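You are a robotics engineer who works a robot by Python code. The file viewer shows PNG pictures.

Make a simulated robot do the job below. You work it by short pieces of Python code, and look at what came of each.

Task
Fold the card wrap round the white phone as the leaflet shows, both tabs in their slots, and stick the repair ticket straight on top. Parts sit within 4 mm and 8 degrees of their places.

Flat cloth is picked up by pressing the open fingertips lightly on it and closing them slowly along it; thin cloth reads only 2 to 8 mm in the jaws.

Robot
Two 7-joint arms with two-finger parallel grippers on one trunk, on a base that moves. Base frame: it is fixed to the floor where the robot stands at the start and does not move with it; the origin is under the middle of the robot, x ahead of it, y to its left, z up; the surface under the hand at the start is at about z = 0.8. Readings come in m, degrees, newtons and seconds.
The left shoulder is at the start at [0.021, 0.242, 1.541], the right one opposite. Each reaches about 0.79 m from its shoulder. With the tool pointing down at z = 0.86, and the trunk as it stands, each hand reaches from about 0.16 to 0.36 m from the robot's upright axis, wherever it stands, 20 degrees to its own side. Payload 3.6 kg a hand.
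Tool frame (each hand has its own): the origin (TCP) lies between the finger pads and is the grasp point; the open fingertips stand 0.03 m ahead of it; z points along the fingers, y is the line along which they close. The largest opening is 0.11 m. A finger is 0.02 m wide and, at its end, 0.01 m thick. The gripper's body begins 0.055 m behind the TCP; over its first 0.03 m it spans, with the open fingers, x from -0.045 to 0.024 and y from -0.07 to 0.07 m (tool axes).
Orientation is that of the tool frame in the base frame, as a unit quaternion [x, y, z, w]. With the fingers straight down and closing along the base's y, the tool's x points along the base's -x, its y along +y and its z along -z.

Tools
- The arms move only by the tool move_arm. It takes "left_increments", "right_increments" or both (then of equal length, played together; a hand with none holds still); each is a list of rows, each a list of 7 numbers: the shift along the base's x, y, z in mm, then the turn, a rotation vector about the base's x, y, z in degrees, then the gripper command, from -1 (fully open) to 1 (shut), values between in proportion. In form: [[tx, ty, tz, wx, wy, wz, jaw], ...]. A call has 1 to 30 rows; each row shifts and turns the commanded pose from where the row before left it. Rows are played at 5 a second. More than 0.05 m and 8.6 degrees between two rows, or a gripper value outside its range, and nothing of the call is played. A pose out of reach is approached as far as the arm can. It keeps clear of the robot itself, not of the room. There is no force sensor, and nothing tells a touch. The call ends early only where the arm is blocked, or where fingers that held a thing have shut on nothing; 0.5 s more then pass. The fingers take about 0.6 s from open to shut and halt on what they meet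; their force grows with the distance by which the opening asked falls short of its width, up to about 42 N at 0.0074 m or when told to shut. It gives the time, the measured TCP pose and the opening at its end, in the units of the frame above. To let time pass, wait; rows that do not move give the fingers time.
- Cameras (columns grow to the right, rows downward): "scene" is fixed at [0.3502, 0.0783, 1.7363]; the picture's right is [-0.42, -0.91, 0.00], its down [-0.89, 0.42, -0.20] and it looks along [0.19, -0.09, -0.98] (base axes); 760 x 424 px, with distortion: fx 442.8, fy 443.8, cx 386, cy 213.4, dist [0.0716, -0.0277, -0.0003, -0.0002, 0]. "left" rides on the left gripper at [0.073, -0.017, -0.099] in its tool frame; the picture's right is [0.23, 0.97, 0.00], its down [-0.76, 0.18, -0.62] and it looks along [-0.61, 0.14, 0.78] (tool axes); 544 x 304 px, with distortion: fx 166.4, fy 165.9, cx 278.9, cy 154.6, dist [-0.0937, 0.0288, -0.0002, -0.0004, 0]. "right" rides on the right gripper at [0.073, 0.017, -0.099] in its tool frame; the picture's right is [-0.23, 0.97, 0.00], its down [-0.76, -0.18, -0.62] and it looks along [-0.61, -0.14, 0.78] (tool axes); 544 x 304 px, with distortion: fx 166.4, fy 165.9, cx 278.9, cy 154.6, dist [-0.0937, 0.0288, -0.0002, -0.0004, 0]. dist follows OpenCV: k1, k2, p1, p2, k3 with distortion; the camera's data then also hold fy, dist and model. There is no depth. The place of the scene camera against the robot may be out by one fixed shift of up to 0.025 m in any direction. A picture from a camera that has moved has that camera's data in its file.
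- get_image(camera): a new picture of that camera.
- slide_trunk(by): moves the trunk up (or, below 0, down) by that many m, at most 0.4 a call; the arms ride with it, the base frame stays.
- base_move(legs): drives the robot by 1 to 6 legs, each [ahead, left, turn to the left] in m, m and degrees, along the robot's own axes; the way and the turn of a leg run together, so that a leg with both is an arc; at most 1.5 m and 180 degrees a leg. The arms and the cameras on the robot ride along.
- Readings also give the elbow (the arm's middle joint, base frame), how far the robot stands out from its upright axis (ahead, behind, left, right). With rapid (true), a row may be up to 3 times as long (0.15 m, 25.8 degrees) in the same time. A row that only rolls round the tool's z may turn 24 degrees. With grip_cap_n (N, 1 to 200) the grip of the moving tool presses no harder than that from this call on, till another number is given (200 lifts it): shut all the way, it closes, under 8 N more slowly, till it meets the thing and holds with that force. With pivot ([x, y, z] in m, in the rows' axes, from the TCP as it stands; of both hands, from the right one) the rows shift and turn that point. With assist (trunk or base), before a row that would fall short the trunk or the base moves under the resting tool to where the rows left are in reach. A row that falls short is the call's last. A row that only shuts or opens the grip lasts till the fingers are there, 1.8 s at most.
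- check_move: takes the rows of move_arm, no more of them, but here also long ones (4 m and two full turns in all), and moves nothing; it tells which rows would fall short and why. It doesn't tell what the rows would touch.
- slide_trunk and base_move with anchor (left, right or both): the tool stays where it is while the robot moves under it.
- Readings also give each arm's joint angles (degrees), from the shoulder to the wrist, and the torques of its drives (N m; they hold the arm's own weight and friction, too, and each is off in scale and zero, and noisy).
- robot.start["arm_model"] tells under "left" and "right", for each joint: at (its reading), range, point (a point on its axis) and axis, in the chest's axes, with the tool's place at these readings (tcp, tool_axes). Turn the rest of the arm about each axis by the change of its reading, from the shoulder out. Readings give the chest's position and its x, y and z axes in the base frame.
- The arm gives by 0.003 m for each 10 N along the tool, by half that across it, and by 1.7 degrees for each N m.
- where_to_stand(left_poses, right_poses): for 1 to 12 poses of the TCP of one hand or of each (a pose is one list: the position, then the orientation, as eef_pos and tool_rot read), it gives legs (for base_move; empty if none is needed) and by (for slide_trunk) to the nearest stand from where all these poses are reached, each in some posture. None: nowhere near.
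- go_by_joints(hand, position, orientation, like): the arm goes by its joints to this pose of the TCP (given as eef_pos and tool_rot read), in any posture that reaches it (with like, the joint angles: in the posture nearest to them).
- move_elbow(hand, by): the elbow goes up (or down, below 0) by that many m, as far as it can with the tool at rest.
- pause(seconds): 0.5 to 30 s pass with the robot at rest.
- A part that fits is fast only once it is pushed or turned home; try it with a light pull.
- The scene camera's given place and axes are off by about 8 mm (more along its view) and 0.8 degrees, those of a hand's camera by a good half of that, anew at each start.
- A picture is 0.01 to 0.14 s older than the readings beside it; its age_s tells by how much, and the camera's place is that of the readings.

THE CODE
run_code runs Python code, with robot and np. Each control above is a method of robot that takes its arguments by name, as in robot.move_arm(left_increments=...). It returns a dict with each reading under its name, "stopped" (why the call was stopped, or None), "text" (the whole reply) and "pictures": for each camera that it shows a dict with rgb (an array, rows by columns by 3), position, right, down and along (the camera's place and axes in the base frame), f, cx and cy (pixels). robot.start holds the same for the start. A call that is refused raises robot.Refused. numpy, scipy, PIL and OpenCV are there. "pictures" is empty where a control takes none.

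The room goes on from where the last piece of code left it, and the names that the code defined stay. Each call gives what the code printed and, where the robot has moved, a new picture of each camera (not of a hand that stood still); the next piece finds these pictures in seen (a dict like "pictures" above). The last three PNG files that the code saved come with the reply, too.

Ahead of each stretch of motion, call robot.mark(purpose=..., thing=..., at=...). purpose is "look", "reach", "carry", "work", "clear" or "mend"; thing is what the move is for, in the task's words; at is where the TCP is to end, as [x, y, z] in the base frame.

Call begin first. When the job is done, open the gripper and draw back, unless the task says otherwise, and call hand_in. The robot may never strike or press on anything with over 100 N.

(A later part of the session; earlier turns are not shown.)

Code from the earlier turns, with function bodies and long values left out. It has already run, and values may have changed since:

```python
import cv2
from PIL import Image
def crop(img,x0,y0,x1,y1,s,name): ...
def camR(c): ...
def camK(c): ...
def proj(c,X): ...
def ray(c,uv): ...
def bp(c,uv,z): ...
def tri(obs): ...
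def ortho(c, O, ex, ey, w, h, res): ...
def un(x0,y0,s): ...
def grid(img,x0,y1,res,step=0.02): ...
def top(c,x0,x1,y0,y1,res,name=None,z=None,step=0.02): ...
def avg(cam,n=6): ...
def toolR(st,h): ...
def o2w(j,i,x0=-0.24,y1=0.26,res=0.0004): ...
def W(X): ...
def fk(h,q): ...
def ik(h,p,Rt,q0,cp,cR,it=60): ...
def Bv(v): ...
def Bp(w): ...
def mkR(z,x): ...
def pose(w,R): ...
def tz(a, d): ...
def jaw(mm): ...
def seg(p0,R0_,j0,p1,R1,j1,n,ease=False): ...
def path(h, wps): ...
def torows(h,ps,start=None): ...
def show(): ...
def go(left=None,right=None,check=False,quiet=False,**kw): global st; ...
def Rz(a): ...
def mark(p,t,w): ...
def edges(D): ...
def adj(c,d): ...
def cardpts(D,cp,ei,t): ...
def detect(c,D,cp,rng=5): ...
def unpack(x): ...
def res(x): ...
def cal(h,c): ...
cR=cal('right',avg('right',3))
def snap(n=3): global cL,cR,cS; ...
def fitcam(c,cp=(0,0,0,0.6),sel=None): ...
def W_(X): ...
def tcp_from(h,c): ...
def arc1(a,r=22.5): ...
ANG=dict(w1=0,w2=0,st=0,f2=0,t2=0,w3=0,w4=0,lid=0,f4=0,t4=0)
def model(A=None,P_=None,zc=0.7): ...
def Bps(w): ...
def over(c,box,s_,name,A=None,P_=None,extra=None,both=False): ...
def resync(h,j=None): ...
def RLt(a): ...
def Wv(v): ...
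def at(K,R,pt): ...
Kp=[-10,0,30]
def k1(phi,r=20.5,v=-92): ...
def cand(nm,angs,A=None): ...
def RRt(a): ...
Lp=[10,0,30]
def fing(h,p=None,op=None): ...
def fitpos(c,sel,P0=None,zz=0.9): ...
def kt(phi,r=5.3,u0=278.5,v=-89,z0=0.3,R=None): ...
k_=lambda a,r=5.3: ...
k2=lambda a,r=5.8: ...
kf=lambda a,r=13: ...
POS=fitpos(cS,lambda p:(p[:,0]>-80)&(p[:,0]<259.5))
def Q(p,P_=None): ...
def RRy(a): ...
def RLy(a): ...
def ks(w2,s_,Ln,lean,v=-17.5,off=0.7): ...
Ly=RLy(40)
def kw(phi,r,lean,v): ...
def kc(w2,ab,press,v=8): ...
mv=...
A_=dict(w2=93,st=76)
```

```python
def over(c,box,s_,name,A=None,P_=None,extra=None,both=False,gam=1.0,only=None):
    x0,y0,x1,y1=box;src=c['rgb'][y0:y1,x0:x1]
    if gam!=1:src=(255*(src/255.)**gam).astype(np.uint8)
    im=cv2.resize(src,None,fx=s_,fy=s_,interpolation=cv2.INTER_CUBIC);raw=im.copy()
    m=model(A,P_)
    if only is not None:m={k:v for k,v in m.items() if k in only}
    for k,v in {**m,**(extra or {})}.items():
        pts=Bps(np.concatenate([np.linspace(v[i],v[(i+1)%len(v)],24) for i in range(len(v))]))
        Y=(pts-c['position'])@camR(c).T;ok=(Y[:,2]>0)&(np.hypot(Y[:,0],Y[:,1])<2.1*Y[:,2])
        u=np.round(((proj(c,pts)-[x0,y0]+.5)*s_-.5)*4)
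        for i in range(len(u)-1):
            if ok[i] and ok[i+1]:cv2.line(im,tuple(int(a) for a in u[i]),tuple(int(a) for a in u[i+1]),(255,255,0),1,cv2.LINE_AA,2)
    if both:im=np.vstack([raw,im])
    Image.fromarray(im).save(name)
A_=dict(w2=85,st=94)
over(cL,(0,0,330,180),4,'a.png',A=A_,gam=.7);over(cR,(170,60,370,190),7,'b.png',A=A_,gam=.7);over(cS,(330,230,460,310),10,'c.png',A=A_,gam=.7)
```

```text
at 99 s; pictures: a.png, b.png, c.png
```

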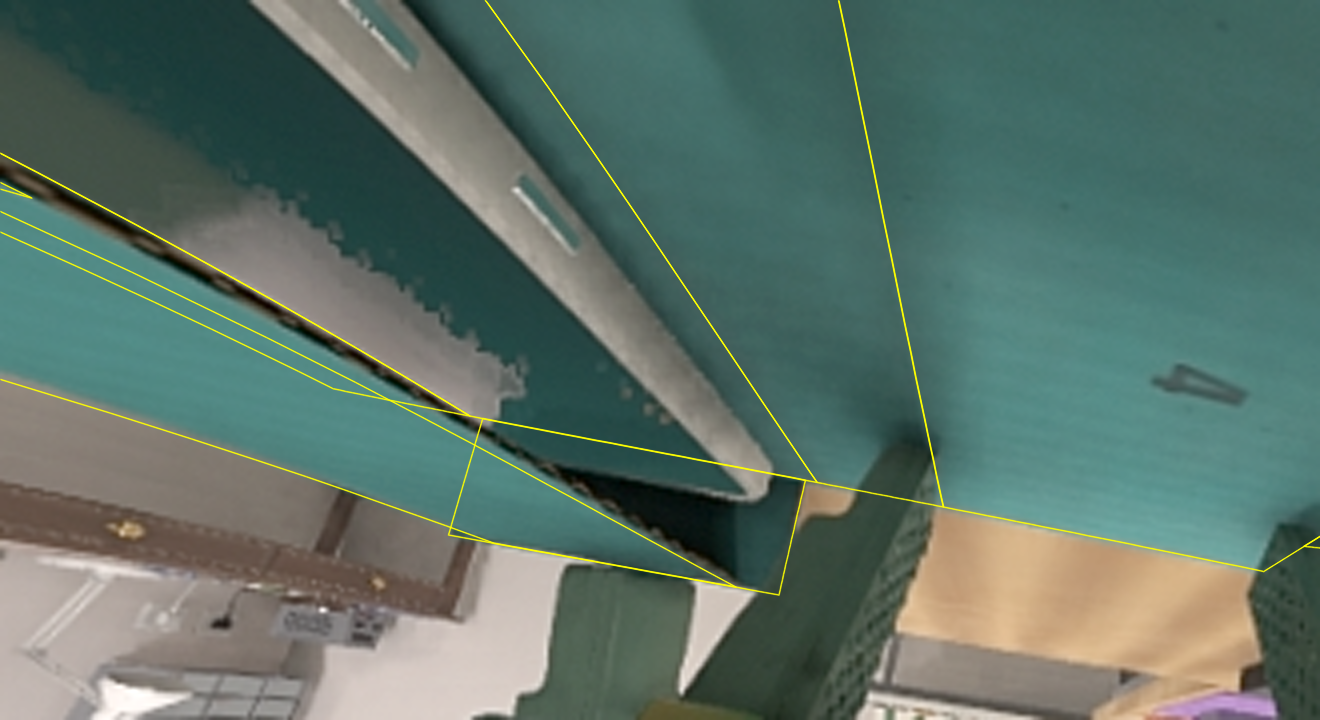

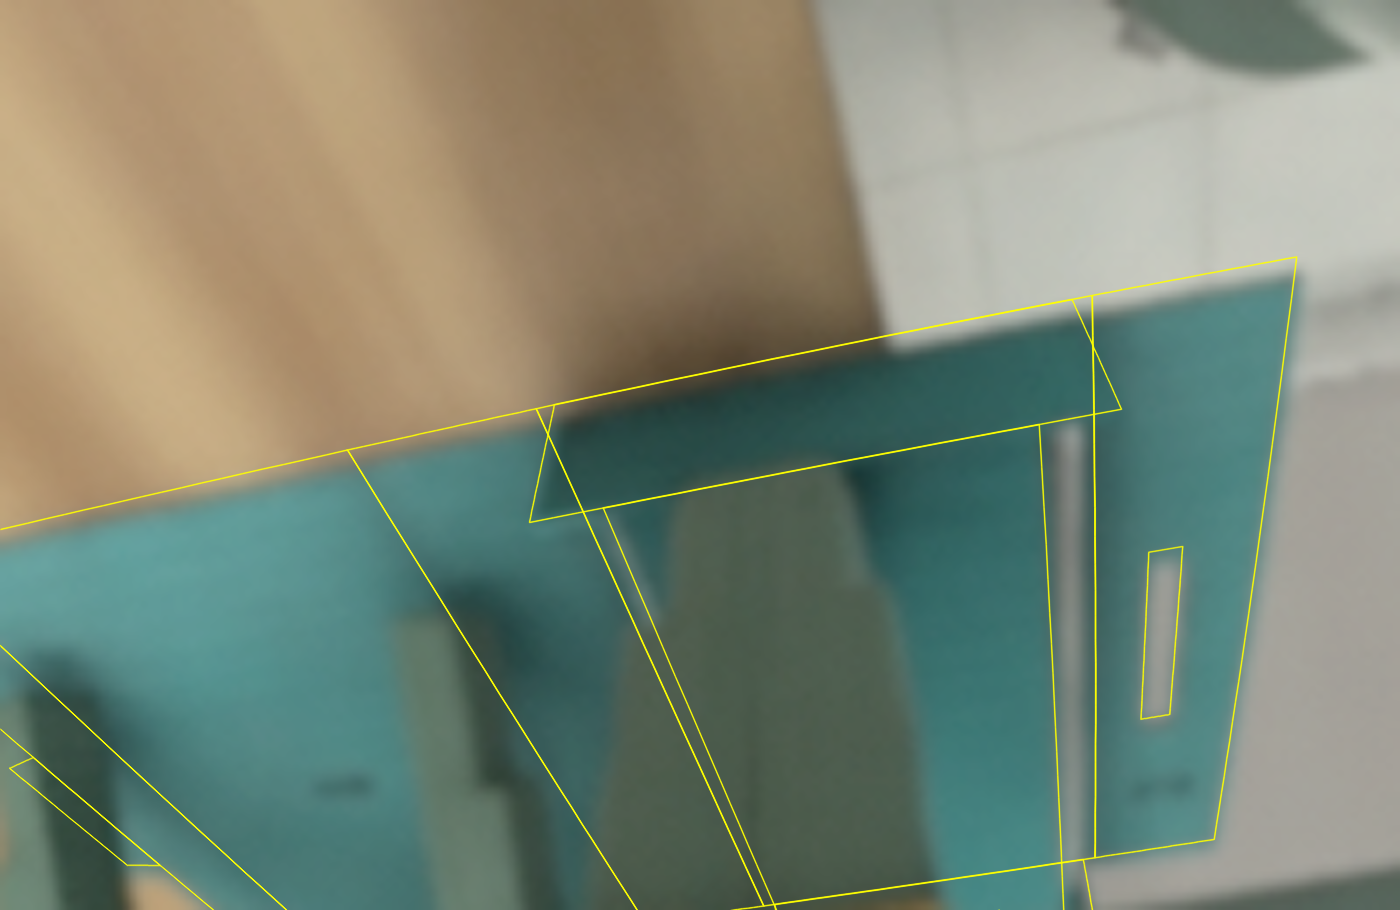

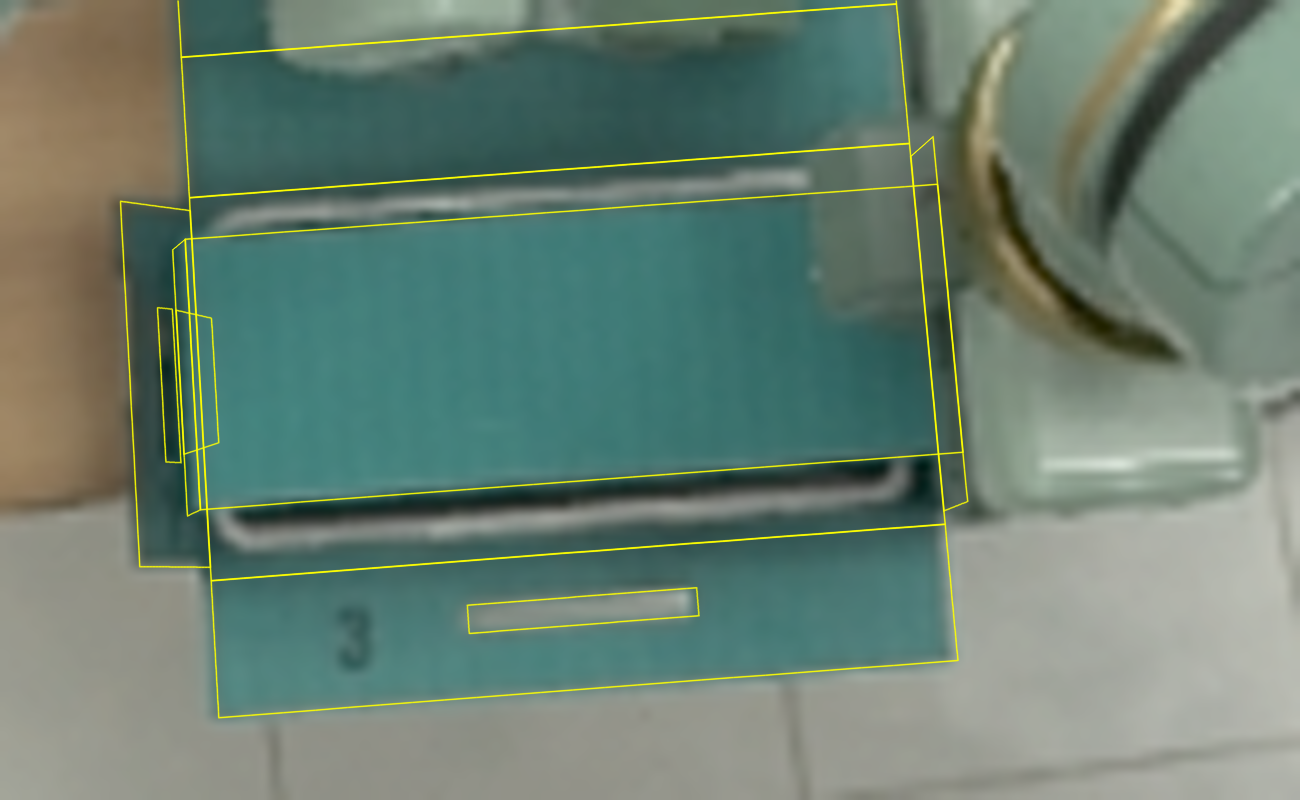

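```python
mark('mend','card wrap strap 2',kc(93,169,3.5)[0])
go(right=[(*kc(*x),None,10) for x in[(83,162,2),(72,154,0.5),(60,146,-0.5)]]+[(*ks(44,73,12,38,8),None,12)],quiet=True);snap(2)
A_=dict(w2=44,st=73)
over(cL,(80,60,280,180),6,'a.png',A=A_,gam=.7);over(cR,(170,60,370,190),7,'b.png',A=A_,gam=.7,extra=fing('right'));over(cS,(330,220,460,310),10,'c.png',A=A_,gam=.7)
```

```text
["right joints allow a turn about the tool's z of: [180.0, -160.0]"]
left read-cmd, cam-cmd [ 0.   0.1  3.7  0.9 -0.8  2.7]
right read-cmd, cam-cmd [ 1.6 -0.6  0.7  1.1 -1.2  0.4]
at 100 s; pictures: scene, right, a.png, b.png, c.png
```

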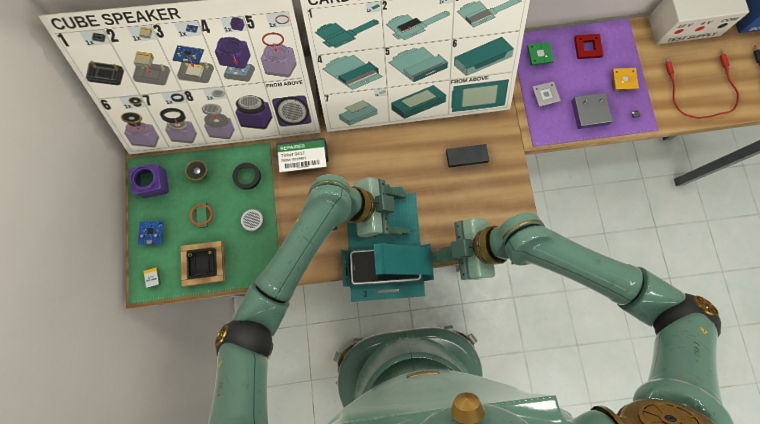

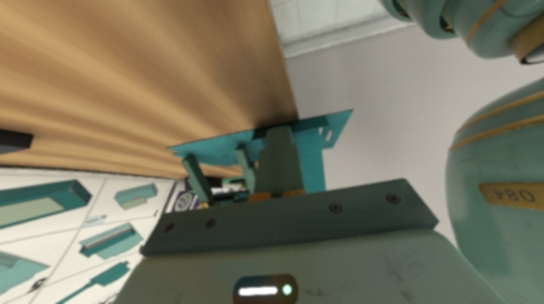

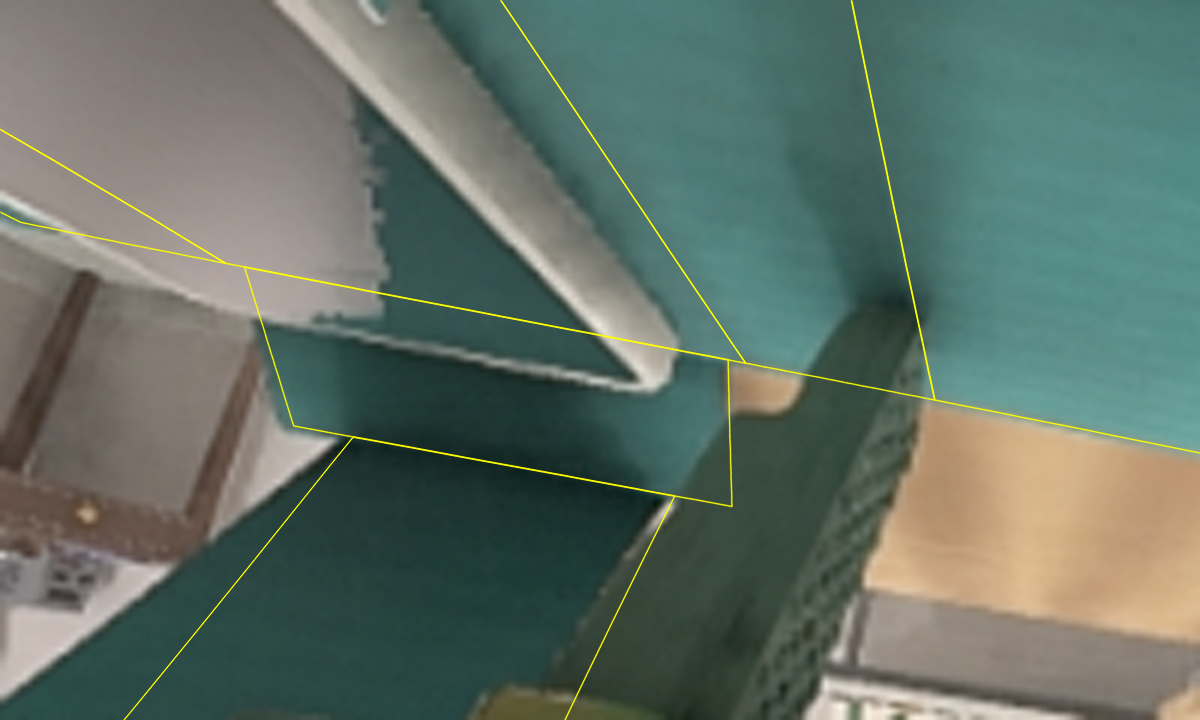

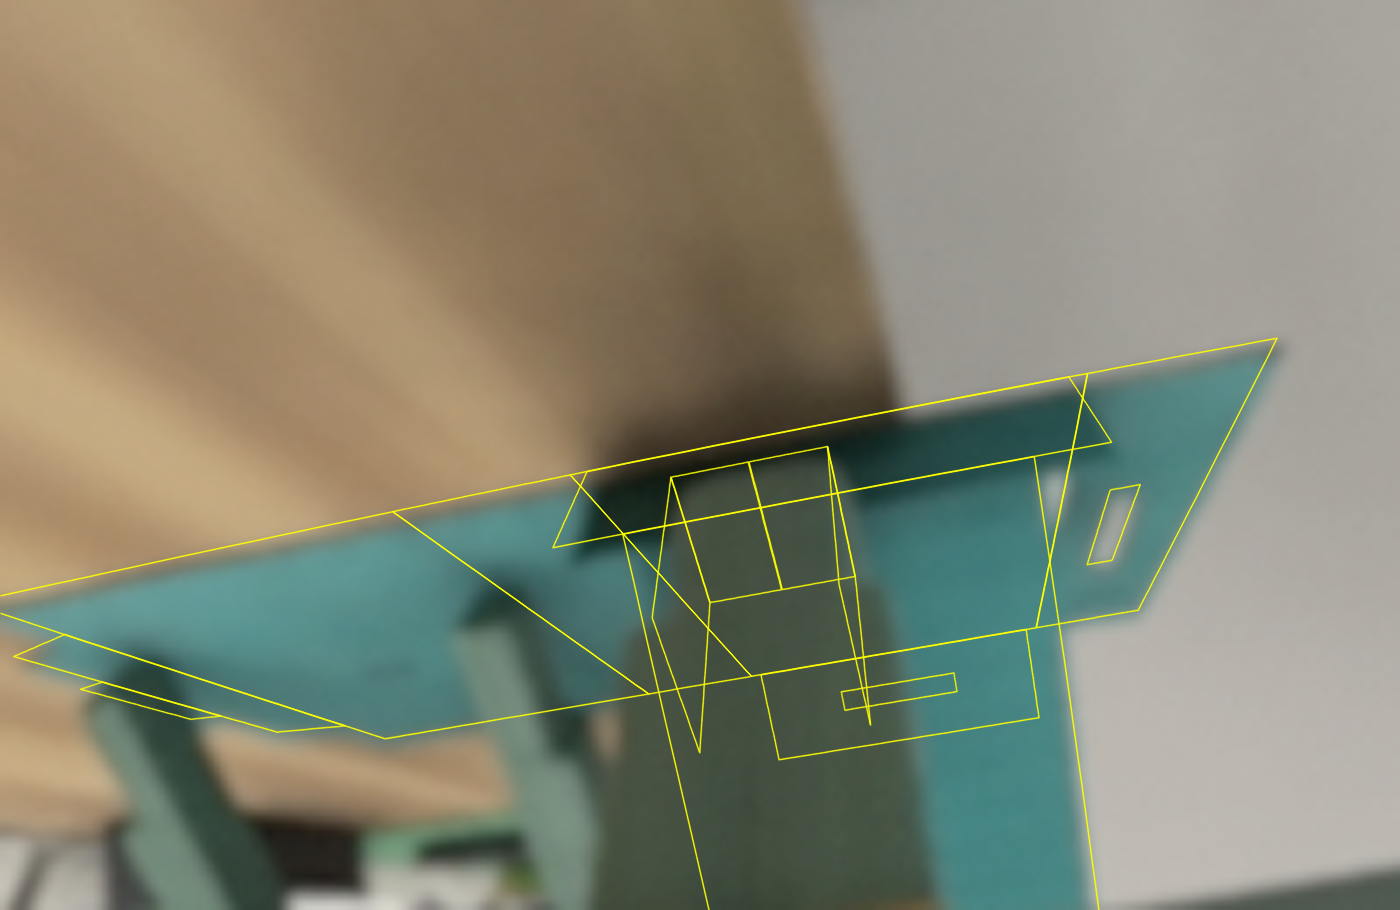

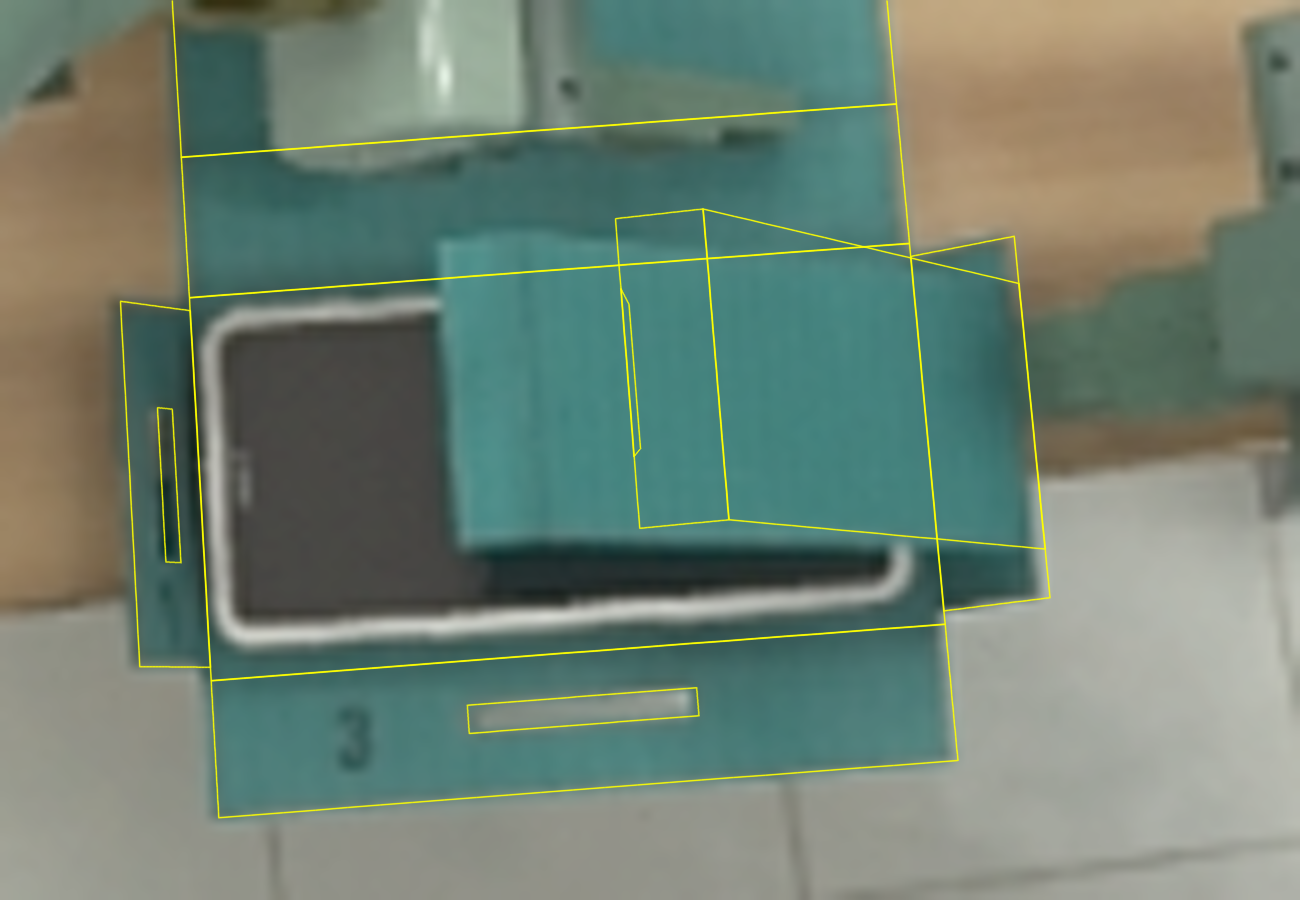

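```python
POS=fitpos(cS,lambda p:(np.abs(p[:,0])<80)&(p[:,1]>40))
def kc(w2,ab,press,v=8,Ln=11):
    p,R=ks(w2,ab-w2,Ln,180-ab,v);a=np.radians(w2)
    return p+np.array([-0.3,0,0.3])-press*(Rz(POS[2])@np.array([np.cos(a)*0.6,0,np.sin(a)])),R
go(right=[(*kc(*x),None,5) for x in[(47,138,-1.5),(48,138,1.0),(56,144,1.3),(65,150,1.6),(75,156,2.2),(85,162,3),(93,167,3.3)]]);snap(2)
A_=dict(w2=93,st=80)
over(cL,(0,0,330,180),4,'a.png',A=A_,gam=.7);over(cR,(170,60,370,190),7,'b.png',A=A_,gam=.7);over(cS,(330,220,460,310),10,'c.png',A=A_,gam=.7)
```

```text
pos [ -0.3431 -58.2041  -3.1942   0.9   ] 31 0.09324943907119372
["right joints allow a turn about the tool's z of: [140.0, -190.0]"]
left at [35.  48.  30.9] cmd [35.  47.9 27.2] rot err [-0.  -0.4  0.3] grip 0.0684 q [38.8, 14.6, -41.6, 88.2, 89.7, -91.6, -25.0] tq [10.0, 0.7, 2.89, 4.32, -0.36, 0.16, 0.13] elbow [-264. -173.  140.]
right at [ 81.1 -55.   57.5] cmd [ 81.  -54.7  55.1] rot err [0.2 0.3 0.3] grip 0.0001 q [54.1, 27.5, -71.1, 117.1, 90.1, -108.5, 26.3] tq [10.45, 0.18, 3.94, 3.02, -0.12, -0.29, 0.07] elbow [ 400. -140.  194.]
t 102.9 chest [0.1205, 0.1039, 1.1936] out [0.53, 0.301, 0.376, 0.428]
left read-cmd, cam-cmd [ 0.   0.1  3.7  0.8 -0.7  2.4]
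right read-cmd, cam-cmd [ 0.1 -0.3  2.4 -0.6  0.   2.2]
at 103 s; pictures: scene, right, a.png, b.png, c.png
```

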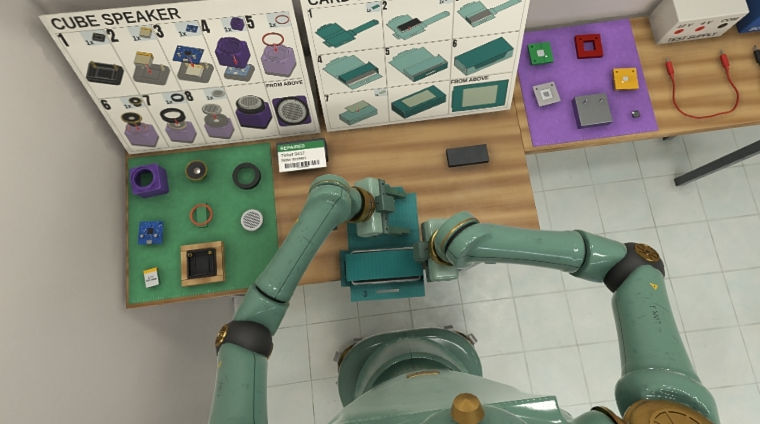

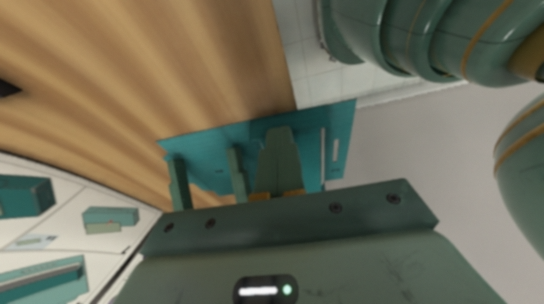

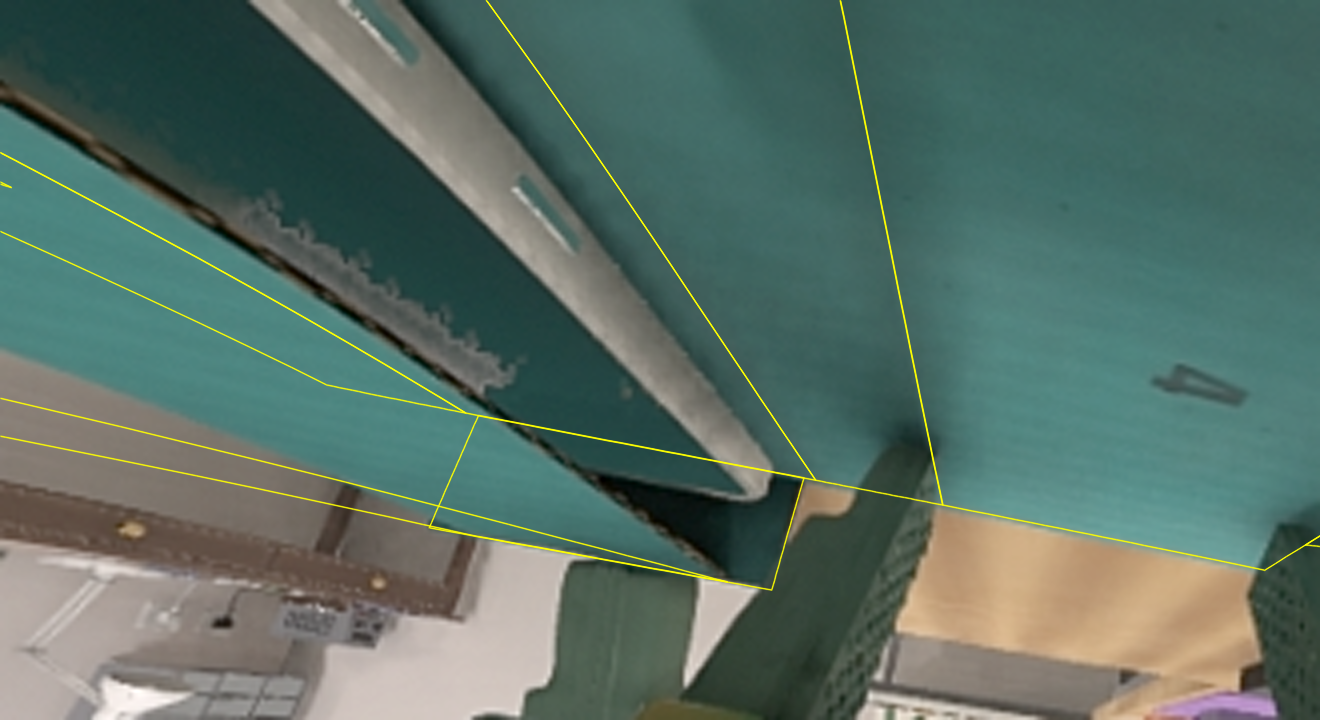

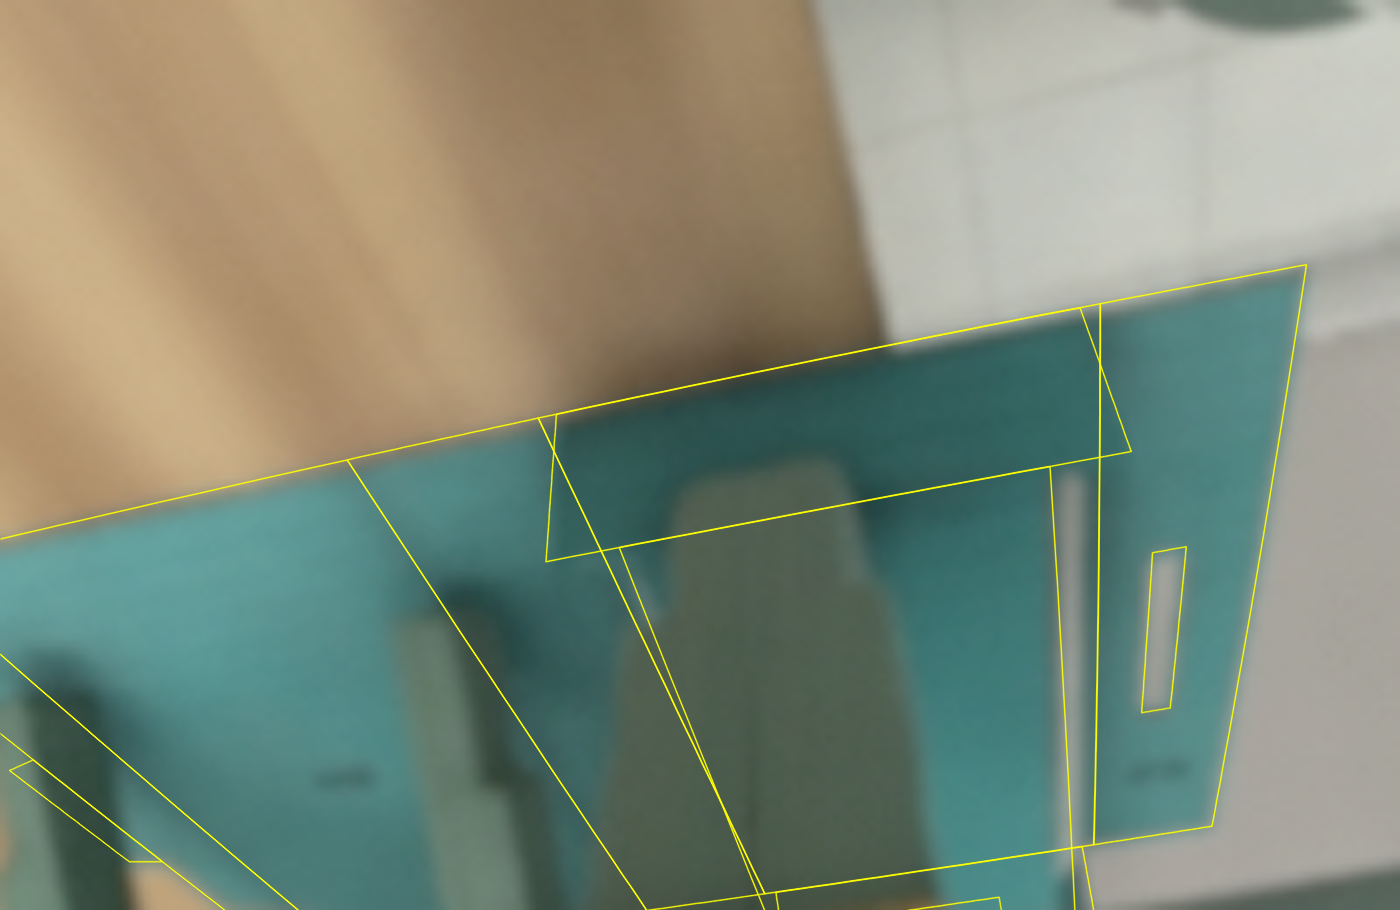

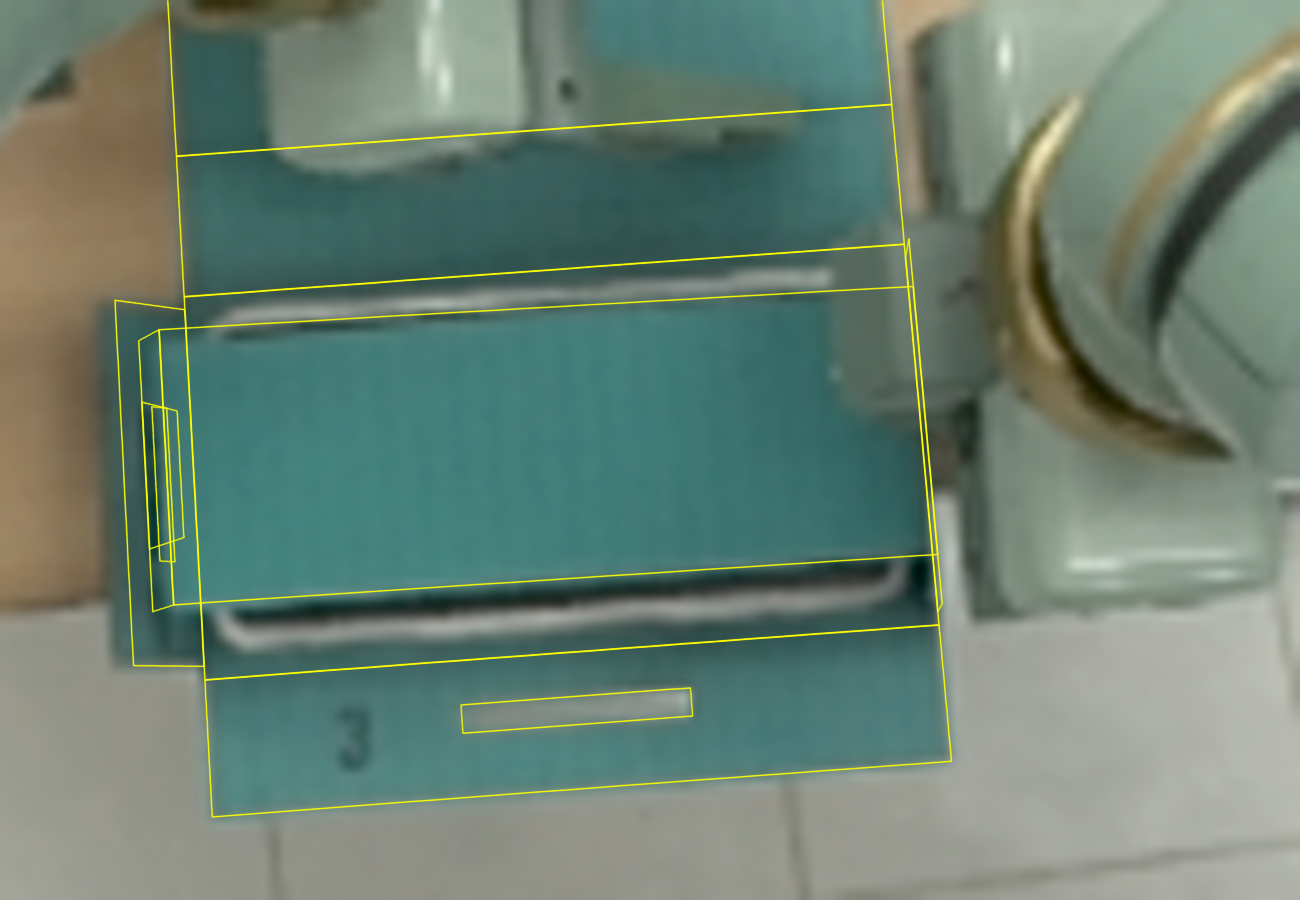

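```python
def kl(phi,r=20.5,v=41,lean=48):
    a=np.radians(phi);return at(Q([-78.2-r*np.cos(a),v,0.7+r*np.sin(a)]),RLy(lean),Kp),RLy(lean)
mark('reach','card wrap flap 1',kl(45,36)[0])
mv=dict(left=[(at(Q([36,108,16]),Ly,Lp),None,None,10),(at(Q([-75,100,26]),Ly,Lp),None,0,30),(*kl(38,50,72,45),None,25),(*kl(42,34),None,14)],
        right=[(*kc(93,167,3.0),None,5),(*kc(86,162,2.8),None,5),(*kc(80,158,2.6),None,5),(*kc(76,156,2.5),None,5)])
go(**mv,check=True);go(**mv);snap(2)
ANG.update(w1=59,w2=80,st=85)
over(cL,(130,70,330,200),7,'a.png',gam=.7);over(cR,(170,60,370,190),7,'b.png',gam=.7);over(cS,(330,220,460,310),10,'c.png',gam=.7)
```

```text
12 every row is in reach
["left joints allow a turn about the tool's z of: [140.0, -230.0]", "right joints allow a turn about the tool's z of: [160.0, -180.0]"]
left at [-131.5  -10.4   36. ] cmd [-130.3   -9.9   36.1] rot err [-0.2 -0.1  0.4] grip 0.0 q [20.8, 39.2, -25.3, 103.1, 111.7, -90.5, -40.9] tq [9.39, 5.37, 4.36, 4.77, 0.64, 0.53, 0.08] elbow [-391. -266.  155.]
right at [ 95.4 -56.1  55.5] cmd [ 94.5 -55.5  53.5] rot err [ 0.3  0.1 -0. ] grip 0.0001 q [44.8, 34.0, -62.5, 120.3, 85.0, -96.1, 12.5] tq [9.28, 0.46, 3.88, 4.07, 0.1, 0.09, 0.05] elbow [ 432. -179.  182.]
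t 105.7 chest [0.1205, 0.1035, 1.1941] out [0.475, 0.301, 0.507, 0.467]
left read-cmd, cam-cmd [-1.2 -0.5 -0.1  1.1 -0.5  0.7]
right read-cmd, cam-cmd [ 0.9 -0.6  2.   0.5  0.9  2.5]
at 106 s; pictures: scene, right, left, a.png, b.png, c.png
```

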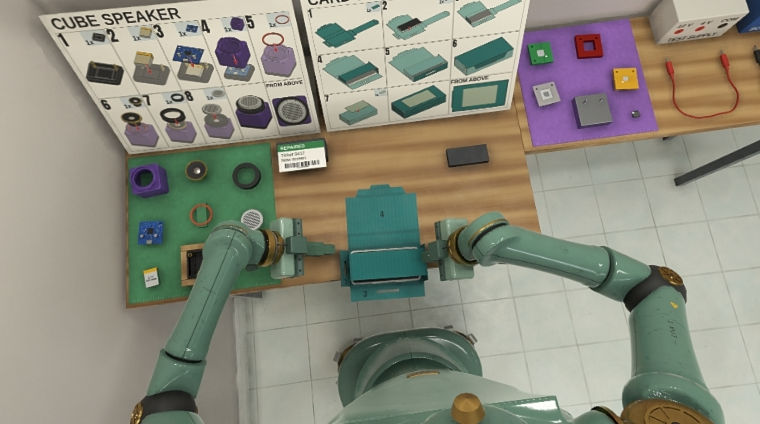

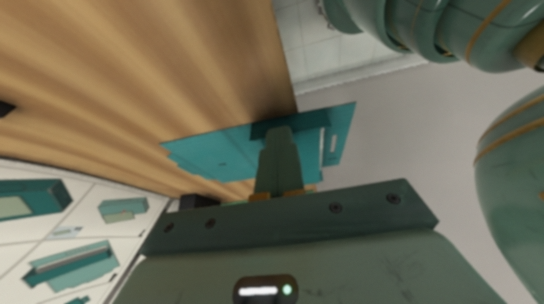

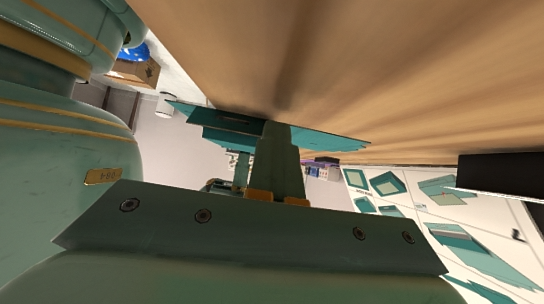

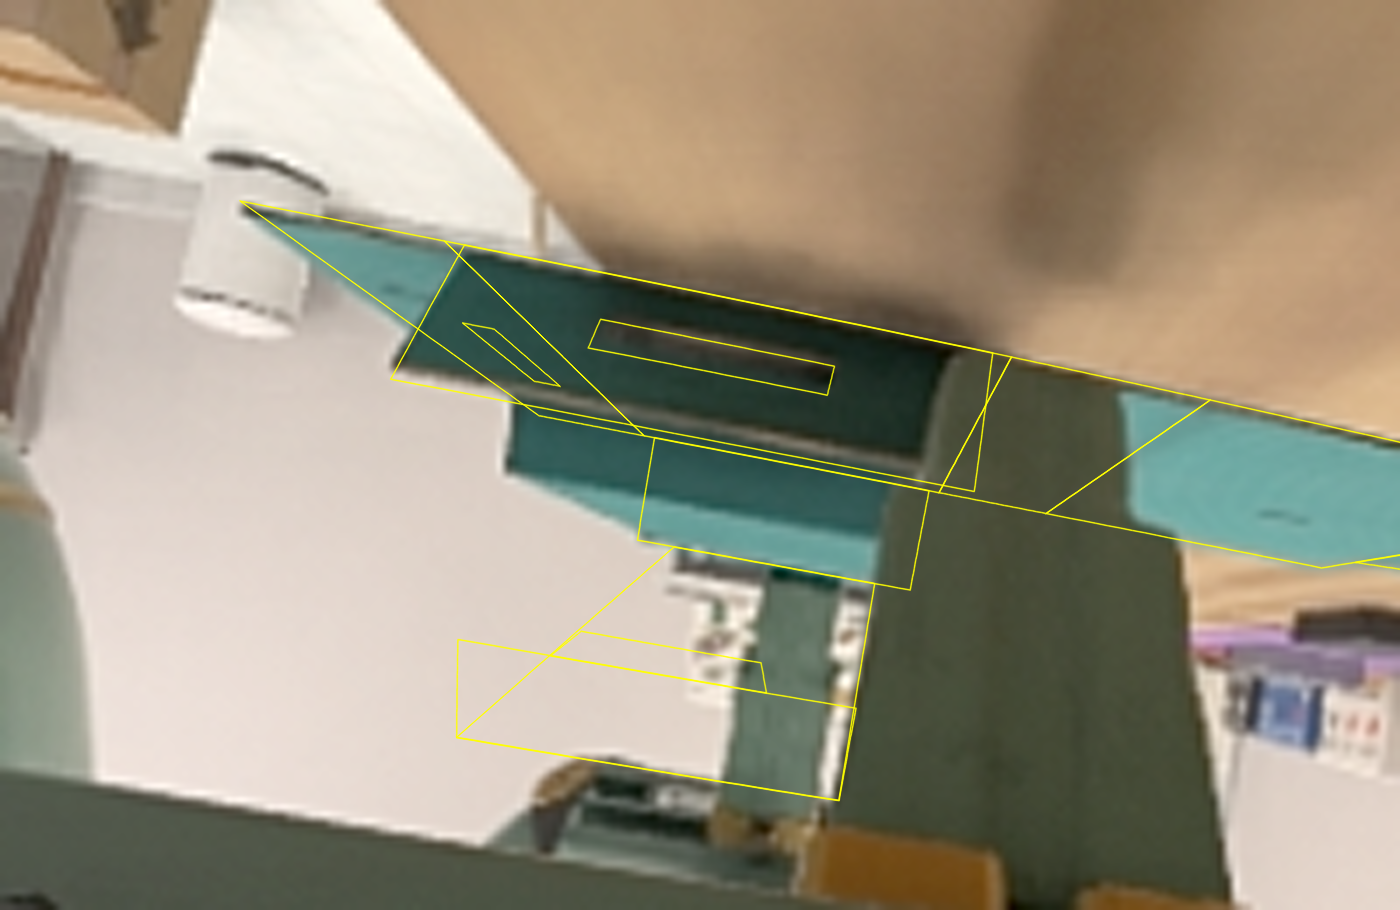

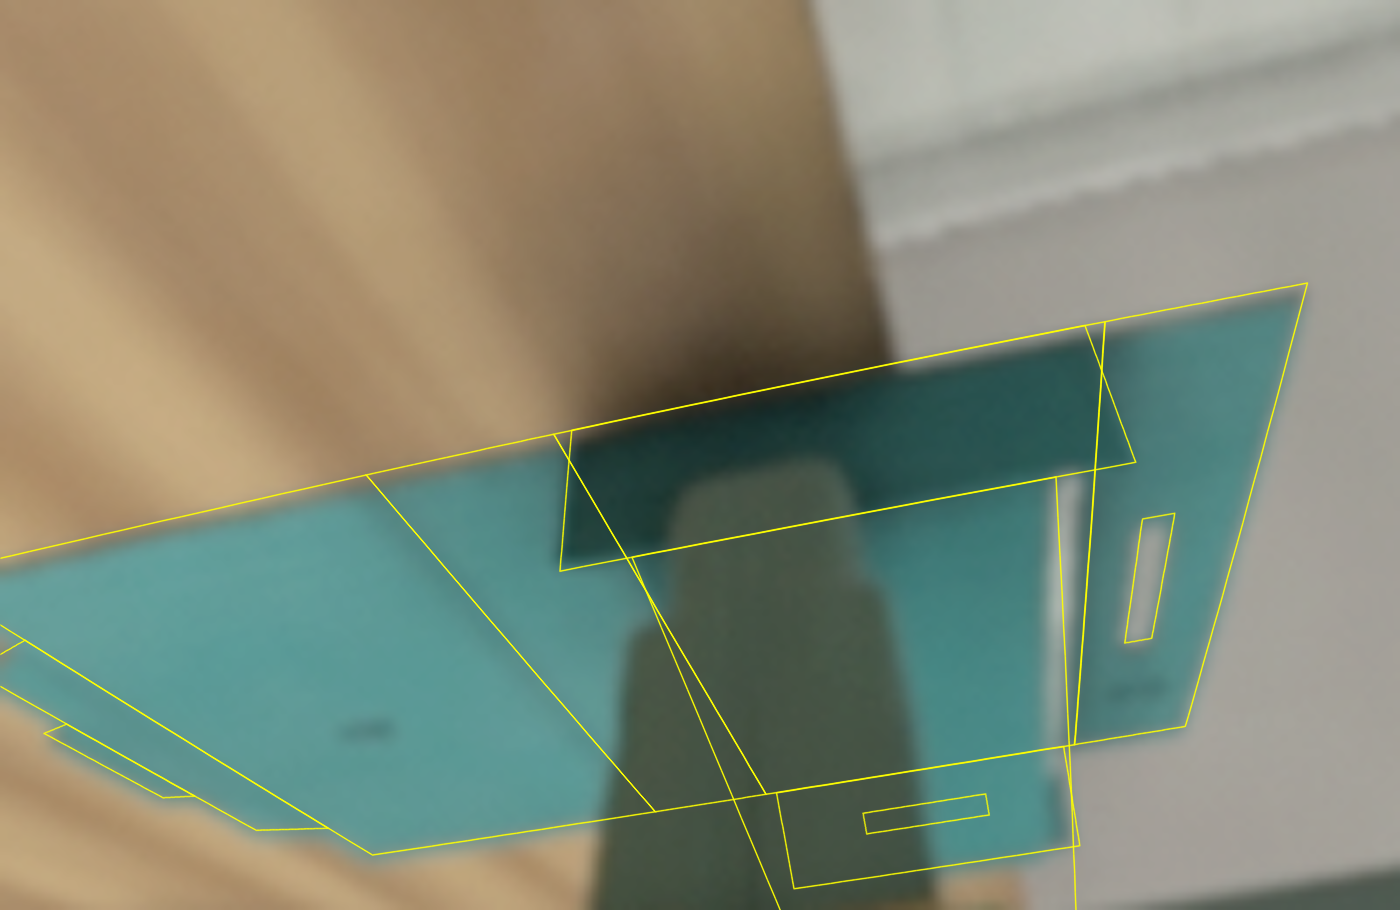

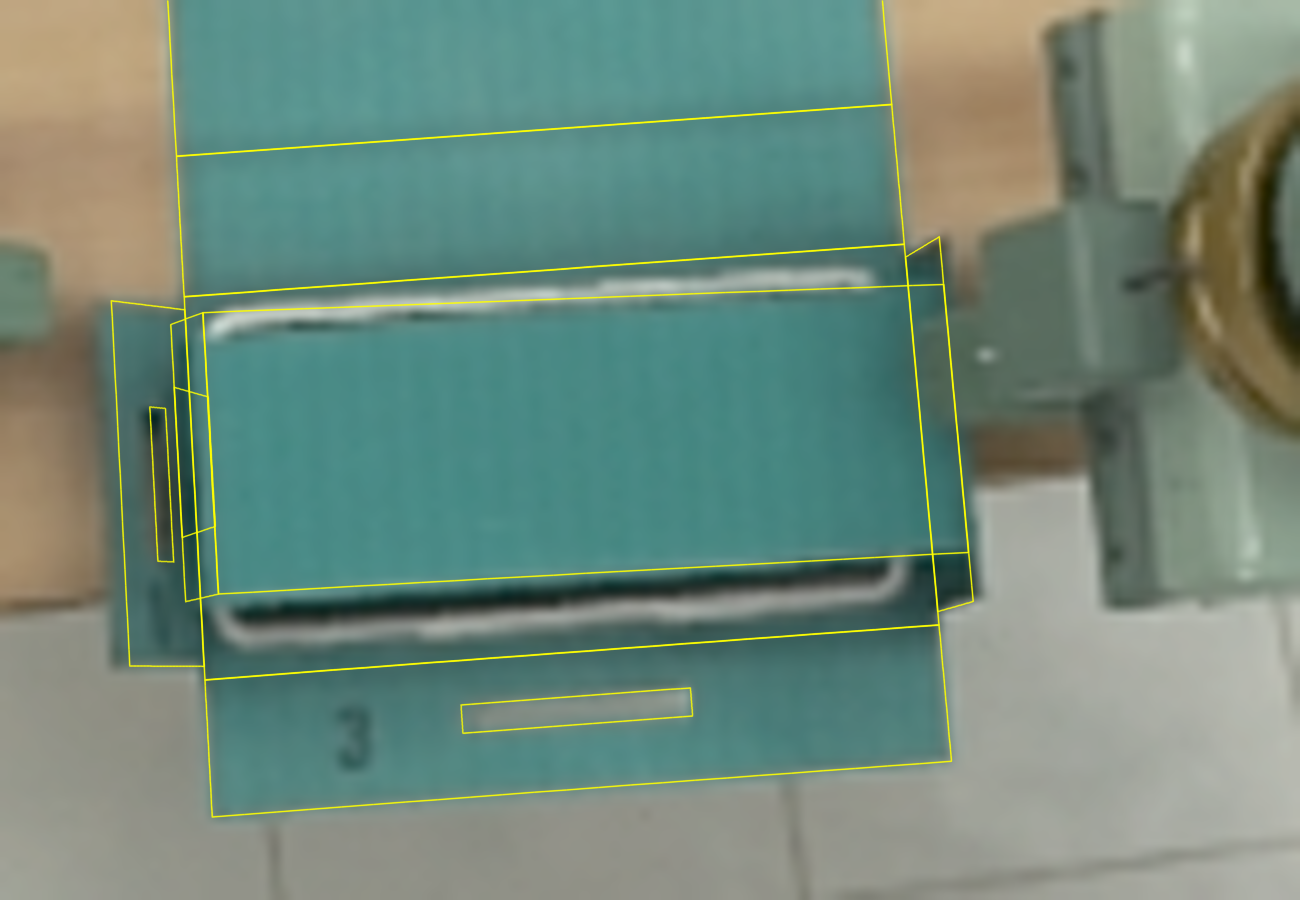

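```python
mark('mend','card wrap strap 2',kc(70,150,0.6)[0])
go(right=[(*kc(73,152,1.3),None,5),(*kc(70,148,0.5),None,5)]);snap(2)
ANG.update(w1=54,w2=68,st=95)
over(cL,(130,70,330,200),7,'a.png',gam=.7);over(cS,(330,220,460,310),10,'c.png',gam=.7)
```

```text
["right joints allow a turn about the tool's z of: [170.0, -170.0]"]
left at [-131.4   -9.9   36. ] cmd [-130.3   -9.9   36.1] rot err [-0.2 -0.3  0.3] grip 0.0 q [20.9, 39.2, -25.3, 103.1, 111.8, -90.6, -40.9] tq [8.82, 5.83, 4.55, 4.81, 0.51, 0.62, 0.07] elbow [-391. -266.  155.]
right at [102.  -56.3  52.8] cmd [101.4 -55.9  52.7] rot err [0.1 0.  0.1] grip 0.0001 q [39.1, 37.8, -57.6, 120.7, 84.1, -85.5, 1.6] tq [8.68, 1.23, 4.88, 5.58, 0.23, 0.46, 0.0] elbow [ 449. -207.  175.]
t 106.6 chest [0.1209, 0.1035, 1.194] out [0.476, 0.301, 0.507, 0.487]
left read-cmd, cam-cmd [-1.1 -0.  -0.1  1.2 -0.1  1. ]
right read-cmd, cam-cmd [ 0.6 -0.4  0.1  1.3  0.6  0.6]
at 107 s; pictures: scene, right, a.png, c.png
```

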